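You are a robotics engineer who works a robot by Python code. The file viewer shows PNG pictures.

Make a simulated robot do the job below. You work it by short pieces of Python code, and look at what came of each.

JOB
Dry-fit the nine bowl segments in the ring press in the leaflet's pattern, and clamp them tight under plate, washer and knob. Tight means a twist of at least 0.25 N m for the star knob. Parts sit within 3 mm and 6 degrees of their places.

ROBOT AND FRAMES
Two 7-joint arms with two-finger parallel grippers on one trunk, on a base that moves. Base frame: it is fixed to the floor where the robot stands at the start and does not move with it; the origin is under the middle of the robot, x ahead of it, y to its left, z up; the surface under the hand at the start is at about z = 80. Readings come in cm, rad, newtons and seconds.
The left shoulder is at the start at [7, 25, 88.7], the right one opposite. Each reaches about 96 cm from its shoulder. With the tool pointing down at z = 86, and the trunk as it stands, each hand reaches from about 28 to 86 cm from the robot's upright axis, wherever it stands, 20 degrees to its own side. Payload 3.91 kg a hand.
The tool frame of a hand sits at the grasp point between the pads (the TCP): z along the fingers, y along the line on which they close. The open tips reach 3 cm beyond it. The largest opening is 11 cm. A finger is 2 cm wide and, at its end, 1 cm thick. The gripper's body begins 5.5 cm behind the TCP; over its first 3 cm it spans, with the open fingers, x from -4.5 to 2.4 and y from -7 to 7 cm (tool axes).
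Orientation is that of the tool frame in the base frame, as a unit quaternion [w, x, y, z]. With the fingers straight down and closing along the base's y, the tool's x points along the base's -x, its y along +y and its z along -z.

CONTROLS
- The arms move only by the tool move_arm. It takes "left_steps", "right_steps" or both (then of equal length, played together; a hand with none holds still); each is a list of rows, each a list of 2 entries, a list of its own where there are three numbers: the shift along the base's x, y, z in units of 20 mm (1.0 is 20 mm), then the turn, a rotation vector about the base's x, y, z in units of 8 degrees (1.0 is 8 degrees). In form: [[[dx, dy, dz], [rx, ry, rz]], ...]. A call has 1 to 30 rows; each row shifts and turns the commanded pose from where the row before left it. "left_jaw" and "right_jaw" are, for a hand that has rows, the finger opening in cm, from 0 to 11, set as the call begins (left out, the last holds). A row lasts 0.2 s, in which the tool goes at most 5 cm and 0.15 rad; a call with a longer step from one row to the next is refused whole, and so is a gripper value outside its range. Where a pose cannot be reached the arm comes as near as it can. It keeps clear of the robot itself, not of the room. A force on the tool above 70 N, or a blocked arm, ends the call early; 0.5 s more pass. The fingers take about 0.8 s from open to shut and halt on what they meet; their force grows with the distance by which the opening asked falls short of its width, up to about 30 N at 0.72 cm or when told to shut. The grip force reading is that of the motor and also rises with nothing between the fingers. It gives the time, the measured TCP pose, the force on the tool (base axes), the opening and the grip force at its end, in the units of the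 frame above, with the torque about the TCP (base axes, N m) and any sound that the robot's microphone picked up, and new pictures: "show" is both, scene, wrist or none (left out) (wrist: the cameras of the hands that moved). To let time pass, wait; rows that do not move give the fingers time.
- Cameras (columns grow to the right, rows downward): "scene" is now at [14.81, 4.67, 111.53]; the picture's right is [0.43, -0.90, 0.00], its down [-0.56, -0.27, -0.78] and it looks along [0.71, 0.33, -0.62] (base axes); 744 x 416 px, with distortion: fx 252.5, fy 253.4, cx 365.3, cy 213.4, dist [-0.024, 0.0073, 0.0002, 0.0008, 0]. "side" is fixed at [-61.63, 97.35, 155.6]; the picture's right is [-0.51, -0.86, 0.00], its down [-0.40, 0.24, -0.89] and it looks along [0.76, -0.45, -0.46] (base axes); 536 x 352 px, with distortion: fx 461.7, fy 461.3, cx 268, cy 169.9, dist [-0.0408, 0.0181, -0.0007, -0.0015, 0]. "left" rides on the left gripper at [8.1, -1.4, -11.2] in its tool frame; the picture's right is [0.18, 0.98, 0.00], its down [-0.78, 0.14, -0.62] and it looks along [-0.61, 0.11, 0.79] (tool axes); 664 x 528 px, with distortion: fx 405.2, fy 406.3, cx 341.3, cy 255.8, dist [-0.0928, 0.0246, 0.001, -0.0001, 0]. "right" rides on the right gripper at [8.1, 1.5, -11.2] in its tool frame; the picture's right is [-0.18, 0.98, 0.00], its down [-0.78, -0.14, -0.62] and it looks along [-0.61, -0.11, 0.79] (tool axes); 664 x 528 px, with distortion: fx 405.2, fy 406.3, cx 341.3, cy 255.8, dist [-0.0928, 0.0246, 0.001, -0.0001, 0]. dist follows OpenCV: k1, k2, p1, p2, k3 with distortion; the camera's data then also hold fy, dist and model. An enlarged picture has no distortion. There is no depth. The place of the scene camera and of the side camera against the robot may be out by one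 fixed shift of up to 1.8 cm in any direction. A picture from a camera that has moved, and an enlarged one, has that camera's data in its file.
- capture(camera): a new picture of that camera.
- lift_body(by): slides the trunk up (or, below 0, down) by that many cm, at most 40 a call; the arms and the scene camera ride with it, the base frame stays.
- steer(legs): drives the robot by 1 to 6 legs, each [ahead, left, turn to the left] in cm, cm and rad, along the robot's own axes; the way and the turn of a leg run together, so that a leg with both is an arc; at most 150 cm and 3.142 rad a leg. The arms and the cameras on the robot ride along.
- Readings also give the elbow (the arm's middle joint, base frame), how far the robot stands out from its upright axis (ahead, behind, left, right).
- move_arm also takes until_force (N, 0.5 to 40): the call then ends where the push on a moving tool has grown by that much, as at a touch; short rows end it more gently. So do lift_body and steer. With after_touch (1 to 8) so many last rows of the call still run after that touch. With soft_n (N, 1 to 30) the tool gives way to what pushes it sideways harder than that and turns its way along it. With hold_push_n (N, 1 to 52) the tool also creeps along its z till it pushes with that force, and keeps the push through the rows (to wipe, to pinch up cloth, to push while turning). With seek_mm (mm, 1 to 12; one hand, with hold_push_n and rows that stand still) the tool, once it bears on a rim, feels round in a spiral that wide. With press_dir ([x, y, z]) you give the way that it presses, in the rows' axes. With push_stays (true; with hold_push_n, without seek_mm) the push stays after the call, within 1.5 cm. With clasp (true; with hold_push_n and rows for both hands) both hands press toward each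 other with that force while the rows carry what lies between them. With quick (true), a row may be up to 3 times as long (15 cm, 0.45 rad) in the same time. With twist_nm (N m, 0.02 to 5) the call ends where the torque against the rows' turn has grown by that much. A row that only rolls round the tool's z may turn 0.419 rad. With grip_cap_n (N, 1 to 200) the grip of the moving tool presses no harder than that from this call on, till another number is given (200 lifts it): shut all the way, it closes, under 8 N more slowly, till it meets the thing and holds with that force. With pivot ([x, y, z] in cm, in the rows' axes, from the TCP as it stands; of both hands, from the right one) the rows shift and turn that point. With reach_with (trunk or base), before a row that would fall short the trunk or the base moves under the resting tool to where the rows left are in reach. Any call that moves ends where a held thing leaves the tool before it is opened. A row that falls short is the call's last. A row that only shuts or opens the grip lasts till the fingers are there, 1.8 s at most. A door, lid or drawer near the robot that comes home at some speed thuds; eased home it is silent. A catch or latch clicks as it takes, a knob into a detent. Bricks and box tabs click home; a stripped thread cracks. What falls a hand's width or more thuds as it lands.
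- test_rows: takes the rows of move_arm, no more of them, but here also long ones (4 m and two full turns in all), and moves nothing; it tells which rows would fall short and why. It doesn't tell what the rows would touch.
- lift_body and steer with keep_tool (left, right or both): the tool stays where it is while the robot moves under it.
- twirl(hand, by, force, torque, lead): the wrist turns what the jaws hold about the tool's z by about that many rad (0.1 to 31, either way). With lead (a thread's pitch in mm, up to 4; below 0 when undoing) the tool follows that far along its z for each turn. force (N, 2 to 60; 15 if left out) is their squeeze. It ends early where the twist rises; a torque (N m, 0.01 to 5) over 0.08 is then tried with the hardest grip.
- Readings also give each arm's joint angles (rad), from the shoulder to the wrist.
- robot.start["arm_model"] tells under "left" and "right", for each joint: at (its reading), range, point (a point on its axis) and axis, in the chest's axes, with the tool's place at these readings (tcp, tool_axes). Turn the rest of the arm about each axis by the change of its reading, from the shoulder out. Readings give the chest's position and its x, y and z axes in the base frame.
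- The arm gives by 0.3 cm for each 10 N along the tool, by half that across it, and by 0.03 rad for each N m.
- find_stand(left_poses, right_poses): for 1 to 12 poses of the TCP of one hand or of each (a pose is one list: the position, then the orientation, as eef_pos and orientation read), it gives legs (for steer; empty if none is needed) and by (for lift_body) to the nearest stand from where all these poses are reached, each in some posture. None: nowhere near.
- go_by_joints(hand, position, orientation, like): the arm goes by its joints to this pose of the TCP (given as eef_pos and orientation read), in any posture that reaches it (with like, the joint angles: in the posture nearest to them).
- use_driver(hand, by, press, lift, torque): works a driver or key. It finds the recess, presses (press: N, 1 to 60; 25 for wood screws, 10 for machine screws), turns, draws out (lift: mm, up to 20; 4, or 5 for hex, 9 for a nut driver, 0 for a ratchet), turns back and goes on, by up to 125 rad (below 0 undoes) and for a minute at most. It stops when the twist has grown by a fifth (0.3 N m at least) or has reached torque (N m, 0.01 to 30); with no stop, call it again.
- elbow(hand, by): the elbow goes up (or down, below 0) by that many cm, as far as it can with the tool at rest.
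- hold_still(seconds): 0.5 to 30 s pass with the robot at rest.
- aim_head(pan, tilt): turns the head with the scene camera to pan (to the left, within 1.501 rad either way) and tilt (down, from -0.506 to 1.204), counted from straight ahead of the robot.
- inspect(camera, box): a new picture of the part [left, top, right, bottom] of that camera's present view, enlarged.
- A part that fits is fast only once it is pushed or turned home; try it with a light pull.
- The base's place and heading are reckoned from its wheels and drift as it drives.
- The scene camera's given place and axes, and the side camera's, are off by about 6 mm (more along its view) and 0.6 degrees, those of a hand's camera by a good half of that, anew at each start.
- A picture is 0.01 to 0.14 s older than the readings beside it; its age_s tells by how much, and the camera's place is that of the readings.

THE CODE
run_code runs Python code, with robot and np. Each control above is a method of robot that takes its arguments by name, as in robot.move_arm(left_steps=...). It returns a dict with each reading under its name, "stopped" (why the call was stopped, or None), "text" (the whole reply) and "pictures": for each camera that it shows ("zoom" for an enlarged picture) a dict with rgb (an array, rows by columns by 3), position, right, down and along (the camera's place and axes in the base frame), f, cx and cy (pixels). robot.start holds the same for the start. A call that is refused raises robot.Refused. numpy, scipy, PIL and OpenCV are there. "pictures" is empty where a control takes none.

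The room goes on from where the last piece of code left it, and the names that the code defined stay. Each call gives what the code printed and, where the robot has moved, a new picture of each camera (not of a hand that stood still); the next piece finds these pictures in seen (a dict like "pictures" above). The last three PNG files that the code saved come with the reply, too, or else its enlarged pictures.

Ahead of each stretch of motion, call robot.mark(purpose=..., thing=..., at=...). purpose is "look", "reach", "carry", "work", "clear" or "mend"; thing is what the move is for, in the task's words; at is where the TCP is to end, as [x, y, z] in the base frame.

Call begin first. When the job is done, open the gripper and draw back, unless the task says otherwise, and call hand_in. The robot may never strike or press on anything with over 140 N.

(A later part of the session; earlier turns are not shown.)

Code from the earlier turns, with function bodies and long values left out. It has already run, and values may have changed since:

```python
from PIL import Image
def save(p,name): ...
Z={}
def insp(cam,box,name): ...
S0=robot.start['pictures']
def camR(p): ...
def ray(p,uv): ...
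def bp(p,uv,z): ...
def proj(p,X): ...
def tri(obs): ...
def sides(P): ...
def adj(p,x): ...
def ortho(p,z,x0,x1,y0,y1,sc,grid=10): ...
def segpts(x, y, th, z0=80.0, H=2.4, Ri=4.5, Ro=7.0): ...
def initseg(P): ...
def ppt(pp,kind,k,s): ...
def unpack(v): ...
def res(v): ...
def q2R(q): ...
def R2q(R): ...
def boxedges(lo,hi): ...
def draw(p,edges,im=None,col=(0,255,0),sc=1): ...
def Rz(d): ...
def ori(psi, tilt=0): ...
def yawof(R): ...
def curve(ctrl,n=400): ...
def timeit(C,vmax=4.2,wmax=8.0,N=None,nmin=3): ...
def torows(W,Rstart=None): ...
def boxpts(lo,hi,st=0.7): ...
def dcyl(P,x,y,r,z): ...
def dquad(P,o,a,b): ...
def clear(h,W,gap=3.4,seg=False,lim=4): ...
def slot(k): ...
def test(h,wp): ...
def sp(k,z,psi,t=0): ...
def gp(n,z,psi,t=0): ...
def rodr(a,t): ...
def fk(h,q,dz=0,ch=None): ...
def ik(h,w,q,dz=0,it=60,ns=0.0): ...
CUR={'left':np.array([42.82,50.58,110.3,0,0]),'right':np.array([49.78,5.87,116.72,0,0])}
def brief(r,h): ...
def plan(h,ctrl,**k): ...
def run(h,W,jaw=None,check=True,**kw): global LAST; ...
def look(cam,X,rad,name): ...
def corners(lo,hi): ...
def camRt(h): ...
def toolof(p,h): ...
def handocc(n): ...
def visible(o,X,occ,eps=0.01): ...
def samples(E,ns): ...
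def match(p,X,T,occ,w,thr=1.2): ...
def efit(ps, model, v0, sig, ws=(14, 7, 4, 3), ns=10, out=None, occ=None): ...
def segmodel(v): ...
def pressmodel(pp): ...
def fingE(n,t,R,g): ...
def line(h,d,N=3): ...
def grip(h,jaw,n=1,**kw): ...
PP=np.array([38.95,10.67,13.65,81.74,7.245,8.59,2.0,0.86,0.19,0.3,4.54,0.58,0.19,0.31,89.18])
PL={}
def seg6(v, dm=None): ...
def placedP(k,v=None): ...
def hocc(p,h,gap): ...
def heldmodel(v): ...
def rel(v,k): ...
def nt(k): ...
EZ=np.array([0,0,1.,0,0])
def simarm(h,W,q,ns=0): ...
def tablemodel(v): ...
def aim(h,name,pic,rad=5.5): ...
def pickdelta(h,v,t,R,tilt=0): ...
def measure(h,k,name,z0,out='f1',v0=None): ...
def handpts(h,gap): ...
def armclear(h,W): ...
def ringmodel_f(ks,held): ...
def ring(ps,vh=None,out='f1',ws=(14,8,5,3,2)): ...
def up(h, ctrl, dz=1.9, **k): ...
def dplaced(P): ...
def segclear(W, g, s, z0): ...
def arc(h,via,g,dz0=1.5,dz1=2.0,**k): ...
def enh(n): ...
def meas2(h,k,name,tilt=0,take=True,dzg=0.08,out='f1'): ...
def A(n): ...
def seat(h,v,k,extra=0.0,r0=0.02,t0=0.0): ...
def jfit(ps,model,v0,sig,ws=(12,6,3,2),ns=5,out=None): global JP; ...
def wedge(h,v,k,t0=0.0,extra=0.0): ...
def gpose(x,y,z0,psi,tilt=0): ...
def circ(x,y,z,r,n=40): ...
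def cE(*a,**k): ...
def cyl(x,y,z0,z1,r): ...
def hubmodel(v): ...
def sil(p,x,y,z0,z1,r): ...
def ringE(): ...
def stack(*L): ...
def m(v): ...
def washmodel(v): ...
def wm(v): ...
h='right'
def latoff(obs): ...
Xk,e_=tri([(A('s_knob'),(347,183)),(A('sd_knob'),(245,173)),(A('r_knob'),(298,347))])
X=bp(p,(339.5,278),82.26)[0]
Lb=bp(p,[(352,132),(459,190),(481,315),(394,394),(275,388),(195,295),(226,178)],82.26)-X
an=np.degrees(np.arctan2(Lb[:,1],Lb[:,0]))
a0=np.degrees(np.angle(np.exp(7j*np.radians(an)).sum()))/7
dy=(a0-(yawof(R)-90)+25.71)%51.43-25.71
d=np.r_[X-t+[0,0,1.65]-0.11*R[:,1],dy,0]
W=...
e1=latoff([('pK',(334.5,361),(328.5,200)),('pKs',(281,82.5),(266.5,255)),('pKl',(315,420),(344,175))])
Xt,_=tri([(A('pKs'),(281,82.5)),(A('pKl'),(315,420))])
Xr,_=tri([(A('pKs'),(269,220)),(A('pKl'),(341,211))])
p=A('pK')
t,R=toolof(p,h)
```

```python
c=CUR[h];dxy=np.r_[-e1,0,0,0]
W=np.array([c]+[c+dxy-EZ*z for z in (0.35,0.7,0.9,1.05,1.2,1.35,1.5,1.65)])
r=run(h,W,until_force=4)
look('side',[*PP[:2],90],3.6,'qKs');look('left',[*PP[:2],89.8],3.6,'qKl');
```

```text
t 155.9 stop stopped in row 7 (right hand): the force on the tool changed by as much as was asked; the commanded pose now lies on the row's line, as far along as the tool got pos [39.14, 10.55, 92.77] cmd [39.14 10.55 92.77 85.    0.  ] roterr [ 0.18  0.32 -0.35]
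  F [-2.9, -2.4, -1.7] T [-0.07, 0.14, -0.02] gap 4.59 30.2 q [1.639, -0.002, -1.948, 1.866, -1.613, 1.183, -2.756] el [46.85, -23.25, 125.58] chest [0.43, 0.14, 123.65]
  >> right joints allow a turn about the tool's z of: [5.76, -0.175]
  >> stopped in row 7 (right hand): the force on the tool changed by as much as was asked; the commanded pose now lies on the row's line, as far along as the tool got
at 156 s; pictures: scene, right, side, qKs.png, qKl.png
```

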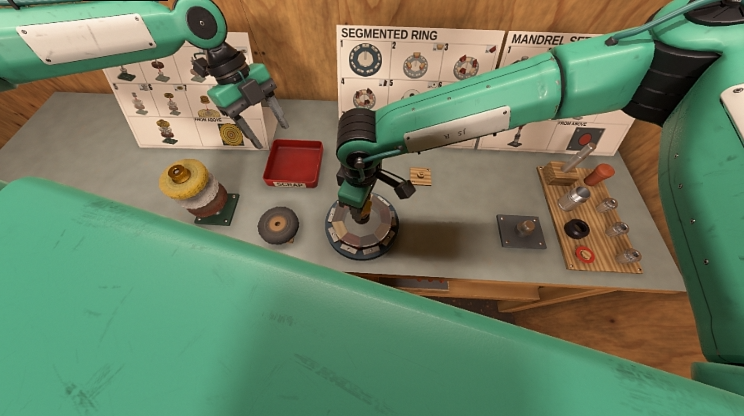

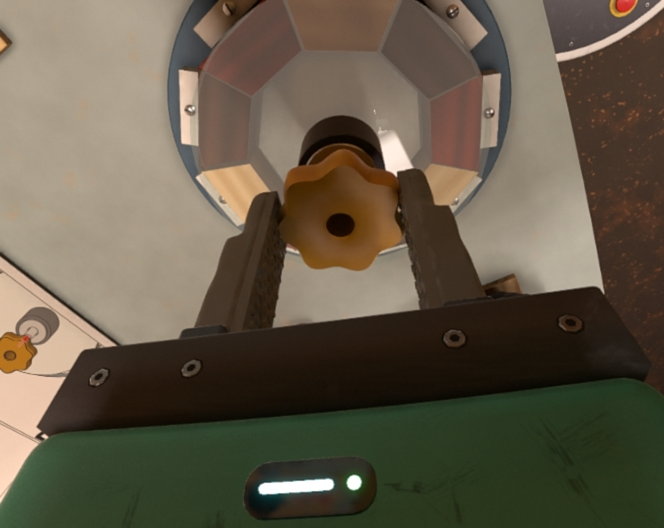

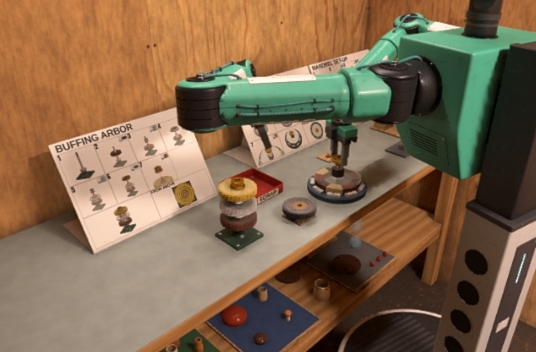

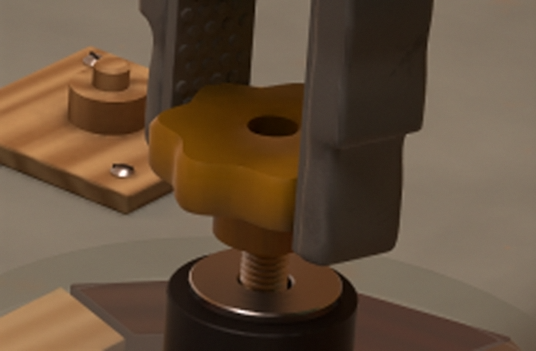

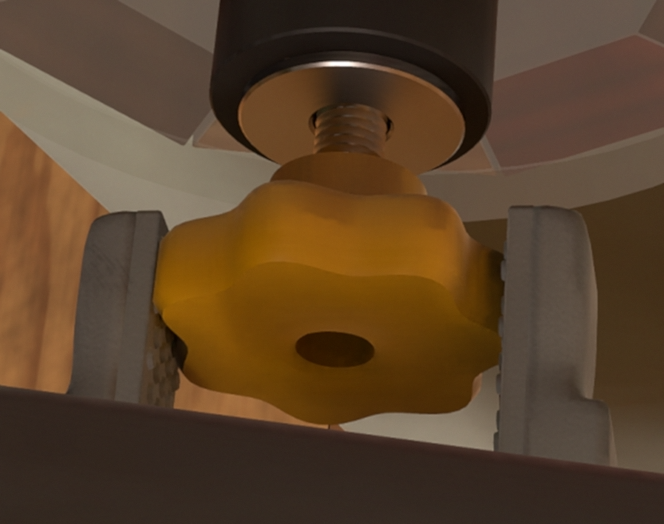

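```python
e2=latoff([('qKs',(273.5,126),(265,275)),('qKl',(335.5,349),(350,130))])
Xt2,_=tri([(A('qKs'),(273.5,126)),(A('qKl'),(335.5,349))]);print(Xt2)
if np.linalg.norm(e2)<0.12:
    robot.mark(purpose='work',thing='star knob',at=[PP[0],PP[1],91.4])
    w=np.array([.3,.6]+[1]*16+[.6,.3]);ang=-310*w/w.sum()
    rows=[[[-0.04/2/3*(i<3),-0.035/2/3*(i<3),0],[0,0,a_/8]] for i,a_ in enumerate(ang)]
    r=robot.move_arm(right_steps=rows,hold_push_n=4,twist_nm=0.3);LAST=r;CUR[h][3]=85-310;brief(r,h)
    look('side',[*PP[:2],90],3.6,'rKs');look('left',[*PP[:2],89.8],3.6,'rKl');
```

```text
lat [0.07 0.05] offset [0.06 0.03] res [0. 0.]
[38.99 10.67 91.34]
t 160.4 stop None pos [39.13, 10.57, 92.13] cmd [  39.14   10.55   92.77 -225.      0.  ] roterr [-0.21  0.09 -0.65]
  F [-4.7, -5.0, 4.8] T [0.0, -0.01, 0.04] gap 4.59 29.9 q [1.365, 0.063, -1.724, 1.859, -1.815, 1.477, 2.62] el [46.14, -25.44, 115.22] chest [0.25, 0.21, 123.67]
  >> right joints allow a turn about the tool's z of: [0.698, -5.585]
at 160 s; pictures: scene, right, side, rKs.png, rKl.png
```

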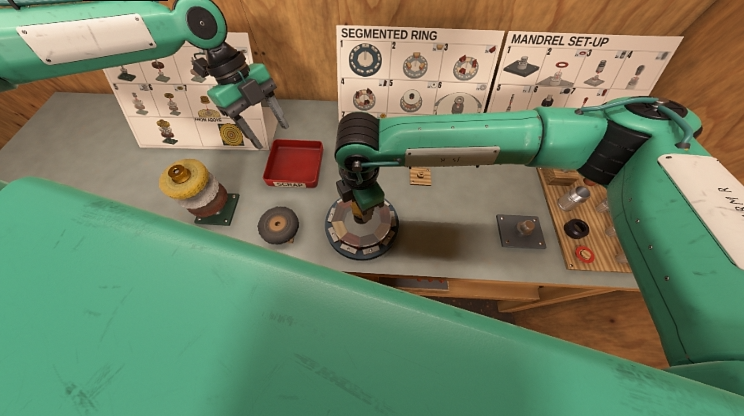

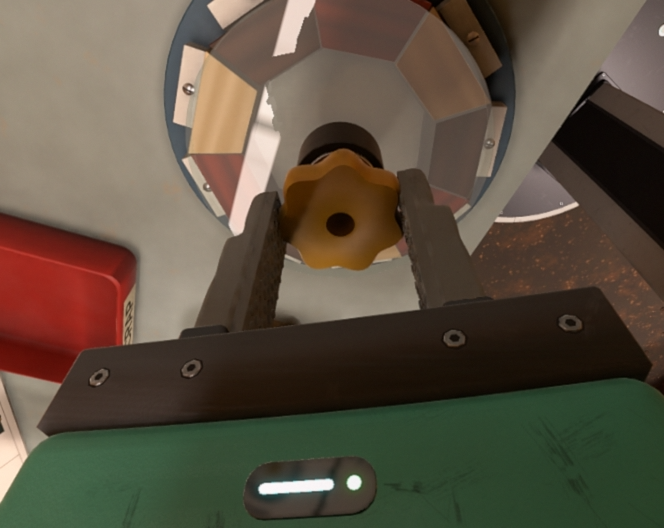

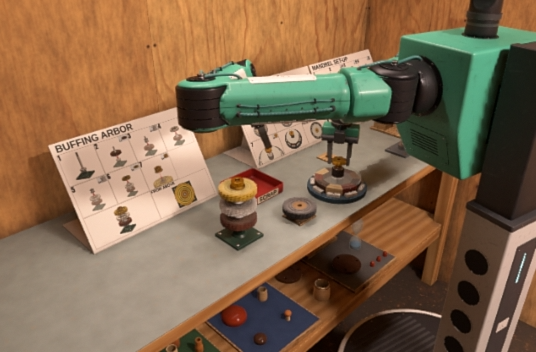

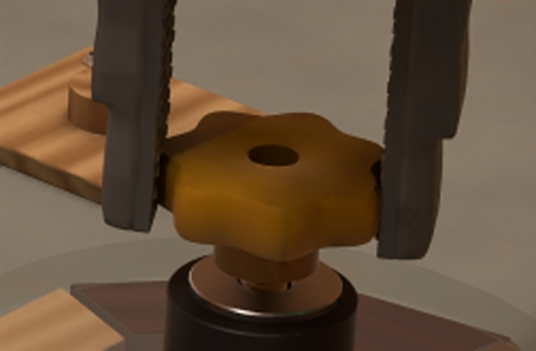

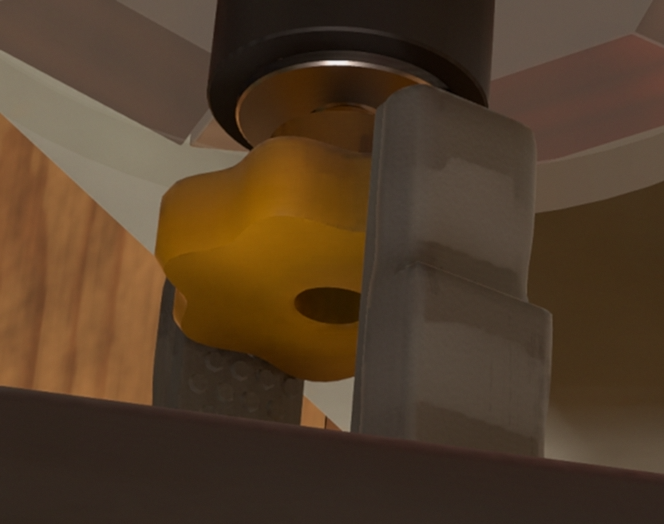

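```python
Xt3,_=tri([(A('rKs'),(273,155)),(A('rKl'),(333,305))]);print(Xt3)
CUR[h][:3]=[39.1,10.55,92.1]
c=CUR[h];d=np.array([-0.07,-0.07,0.28,0,0])
r=run(h,np.array([c,c+d*.5,c+d,c+d,c+d]),check=False)
look('side',[*PP[:2],90],3.6,'sKs');
```

```text
[38.94 10.67 90.68]
t 161.2 stop None pos [39.13, 10.57, 92.13] cmd [  39.03   10.48   92.38 -225.      0.  ] roterr [-0.21  0.09 -0.65]
  F [-1.4, -1.6, -2.9] T [0.09, -0.01, 0.02] gap 4.59 30.2 q [1.367, 0.065, -1.723, 1.862, -1.817, 1.477, 2.623] el [46.14, -25.44, 115.22] chest [0.57, 0.14, 123.74]
  >> right joints allow a turn about the tool's z of: [0.524, -5.585]
at 161 s; pictures: scene, side, sKs.png
```

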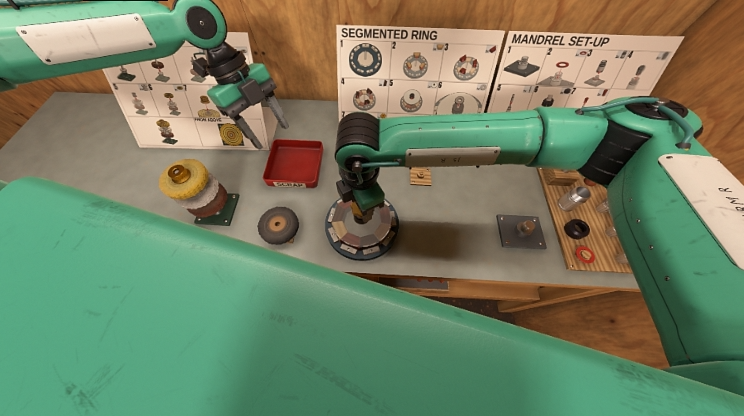

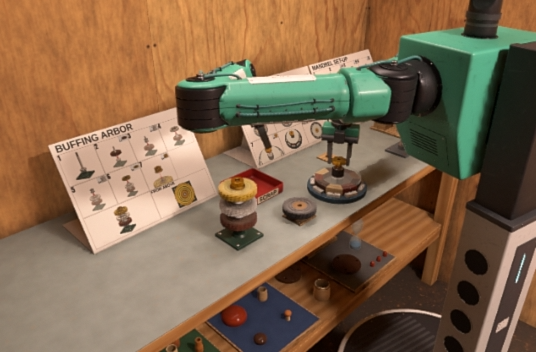

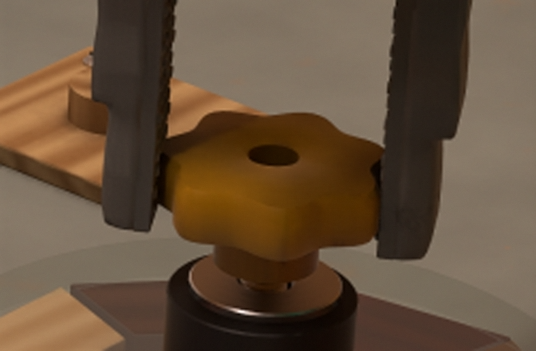

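```python
r=robot.twirl(hand='right',by=31,force=20,torque=0.45,lead=1.5);LAST=r;print(r['text'])
look('side',[*PP[:2],90],3.6,'tKs');look('left',[*PP[:2],89.8],3.6,'tKl');
```

```text
time: 217.0
left_eef_pos: [45.97, 34.12, 101.98]
left_orientation: [0.096, 0.817, 0.55, -0.143]
left_contact_force: [-0.2, 0.6, -0.3]
left_mean force: [0.28, -0.17, 0.08]
left_ft_torque: [-0.02, 0.01, 0.03]
left_finger_gap: 6.53
left_finger_force: 0.0
left_joint angles: [1.644, 1.304, -1.758, 2.04, 1.866, -1.346, -1.278]
left_elbow: [19.54, 62.9, 124.08]
right_eef_pos: [39.2, 10.58, 91.61]
right_orientation: [-0.003, 0.917, 0.399, -0.005]
right_contact_force: [0.6, -0.2, 1.0]
right_mean force: [-0.14, 0.49, -0.41]
right_ft_torque: [-0.02, 0.02, 0.01]
right_finger_gap: 7.04
right_finger_force: 0.0
right_joint angles: [1.316, 0.073, -1.688, 1.855, -1.847, 1.511, 0.984]
right_elbow: [45.8, -26.09, 113.6]
trunk travel left (down, up): [-67.3, 26.7]
robot x, y, heading: [-0.0, -0.05, 0.003]
stands out: [54.3, 29.0, 70.8, 32.5]
chest position: [0.58, 0.16, 123.75]
chest axes: [[1.0, -0.0001, -0.0035], [0.0, 1.0, -0.0018], [0.0035, 0.0018, 1.0]]
head pan, tilt: [0.3, 1.098]
fingers rolled: 21.066
strokes: 9
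stopped: the twist at the wrist rose to the torque asked for
at 217 s; pictures: scene, right, side, tKs.png, tKl.png
```

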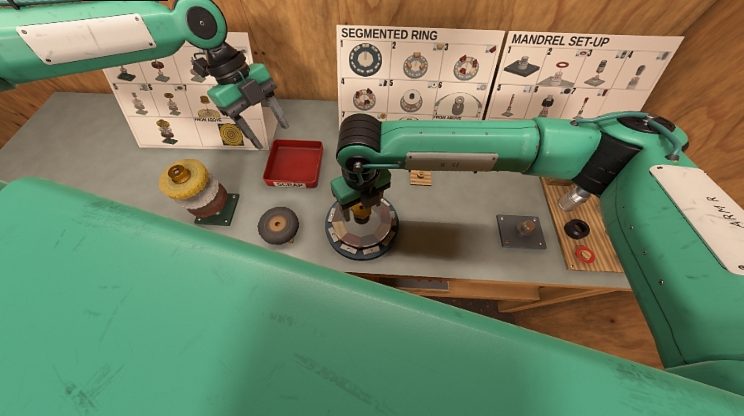

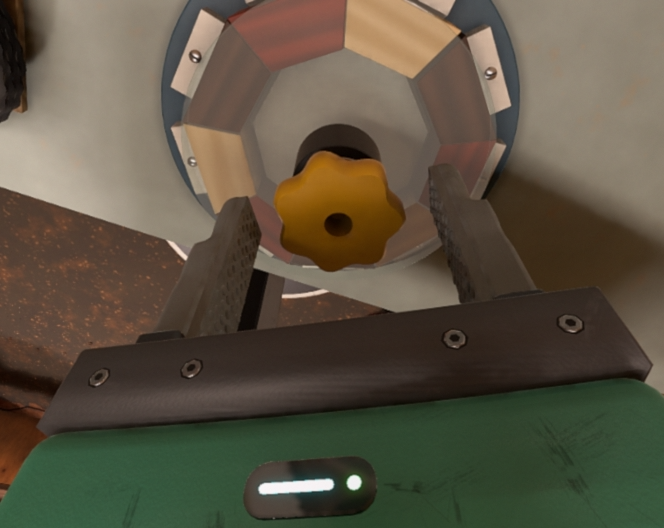

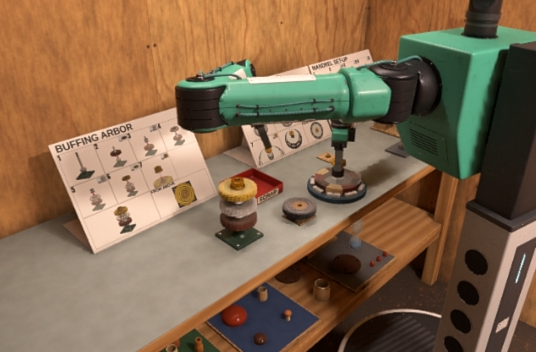

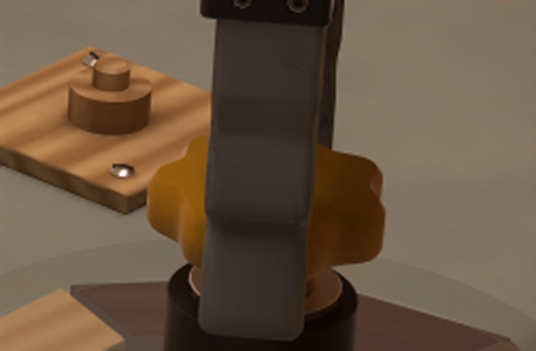

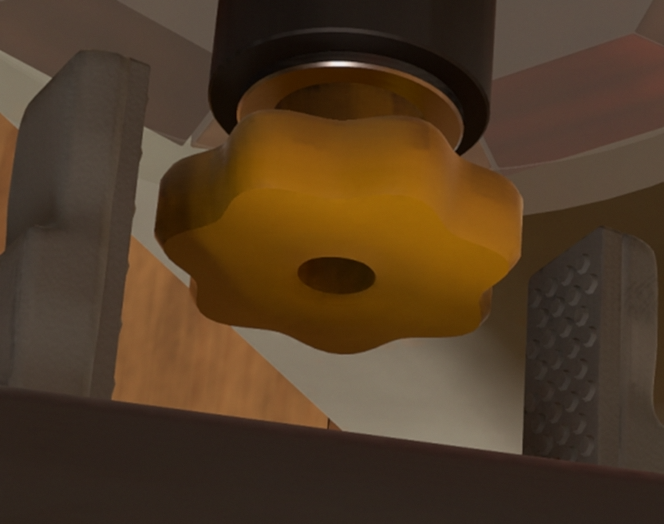

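```python
R=q2R(LAST['right_orientation']);CUR[h]=np.r_[LAST['right_eef_pos'],yawof(R),0];print(CUR[h])
c=CUR[h];g=np.array([47,-14,102,c[3]+25,0])
robot.mark(purpose='clear',thing='star knob',at=g[:3].tolist())
W=up(h,[c+EZ*9,g],dz=3.5,vmax=4);r=run(h,W)
look('side',[*PP[:2],85.5],7.8,'fin_s');look('left',[*PP[:2],85],8.5,'fin_l');look('scene',[*PP[:2],85],10,'fin_c');look('side',[*PP[:2],88.5],3.2,'fin_k')
for n in('fin_s','fin_l'): enh(n)
Z['fin_l']['gap']=6.53
base=ringmodel_f(sorted(PL),False)
def mfin(v):
    E,O=base(v);return E,O+[cyl(*PP[:2],85,87.7,2.1),cyl(*PP[:2],88.6,90.3,2.6)]
v=jfit(['fin_l','fin_s'],mfin,np.concatenate([PL[k] for k in sorted(PL)]),[.15,.15,1.5]*9,ws=(12,7,4,3,2))
for k in range(9): print(k,rel(v[3*k:3*k+3],k))
save(Z['fin_c'],'z1.png');Image.fromarray(np.hstack([Z['fin_s']['raw'],Z['fin_k']['rgb']]).astype(np.uint8)).save('z2.png')
s_=robot.capture(camera='side')['pictures']['side'];Image.fromarray(np.hstack([S0['side']['rgb'],s_['rgb']]).astype(np.uint8)).save('z3.png')
```

```text
[  39.2    10.58   91.61 -132.97    0.  ]
t 219.5 stop None pos [46.77, -13.95, 102.26] cmd [  47.    -14.    102.   -107.97    0.  ] roterr [-0.02  0.41  0.31]
  F [-0.1, -0.3, -0.9] T [-0.02, -0.02, 0.01] gap 7.04 0.1 q [1.471, 0.726, -1.529, 2.122, -1.642, 1.59, 0.129] el [38.3, -50.04, 120.75] chest [0.4, 0.06, 123.78]
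  >> right joints allow a turn about the tool's z of: [2.793, -3.142]
  press n=337 inl=0.96 med=0.25 | model n=1029 inl=0.89 med=0.26
  cam fin_l [-0.05 -0.02 -0.  ] [0.01 0.11 0.18] [ 45.87  34.11 101.91]
0 [ 0.04  0.11 -0.26]
1 [ 0.03  0.08 -0.42]
2 [ 0.04 -0.02  0.03]
3 [ 0.01  0.02 -0.32]
4 [ 0.03 -0.05 -0.69]
5 [ 0.   -0.13 -0.36]
6 [-0.02  0.01 -0.41]
7 [ 0.04 -0.01 -0.08]
8 [0.04 0.19 0.07]
at 220 s; pictures: scene, right, side, z1.png, z2.png, z3.png
```

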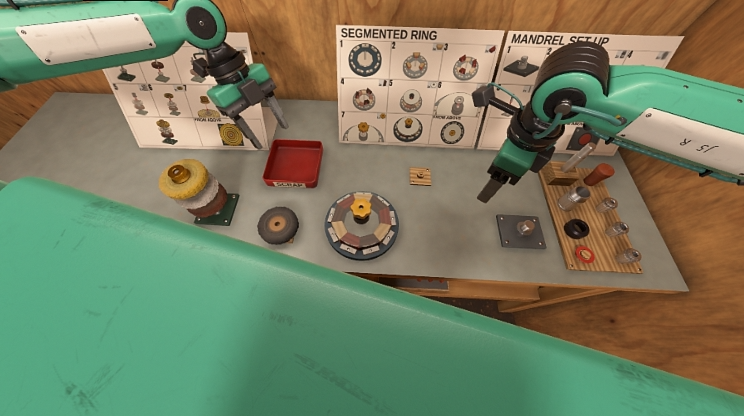

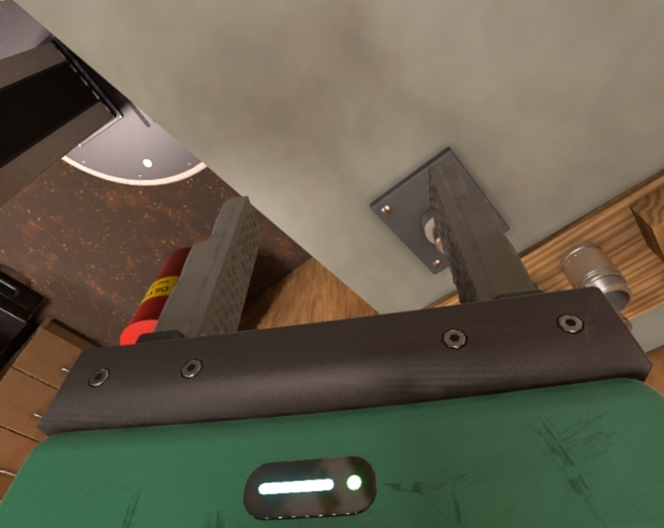

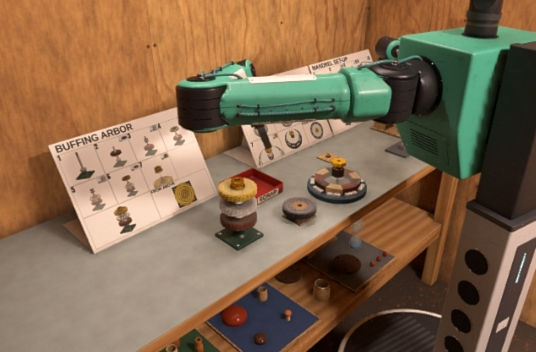

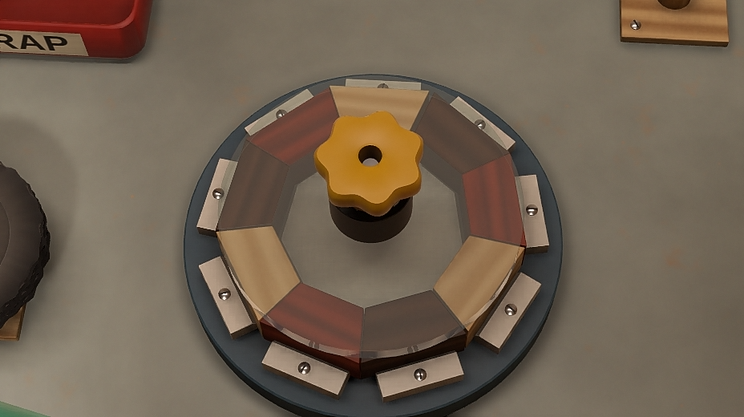

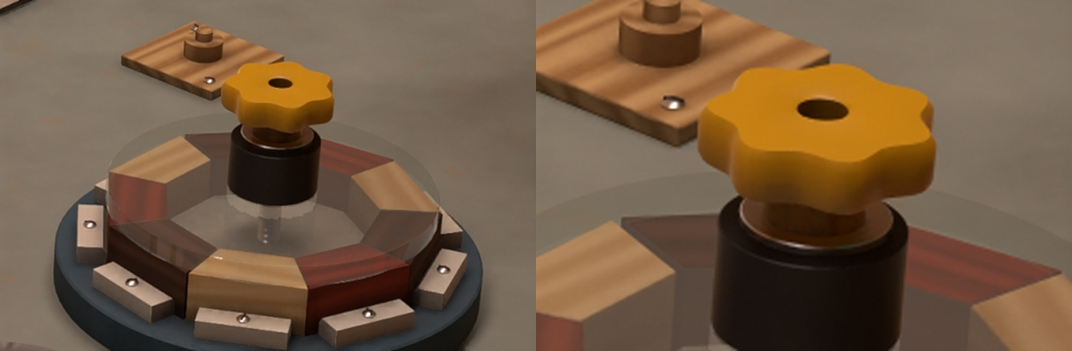

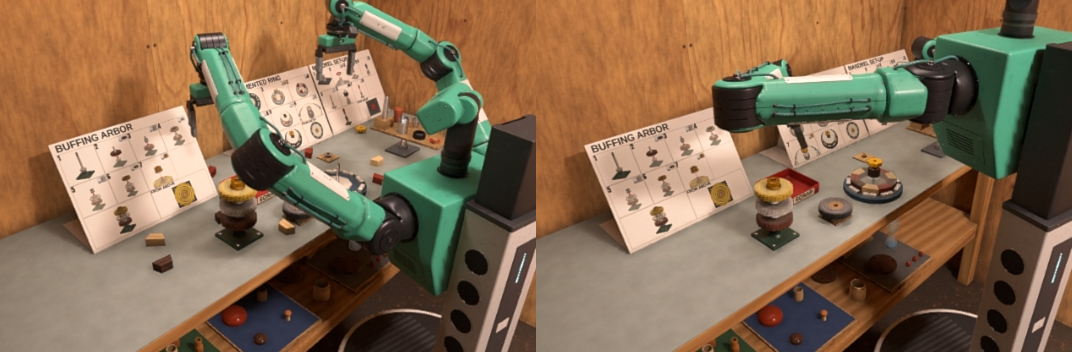

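Request:
hand_in()

```text
Handed in.
```

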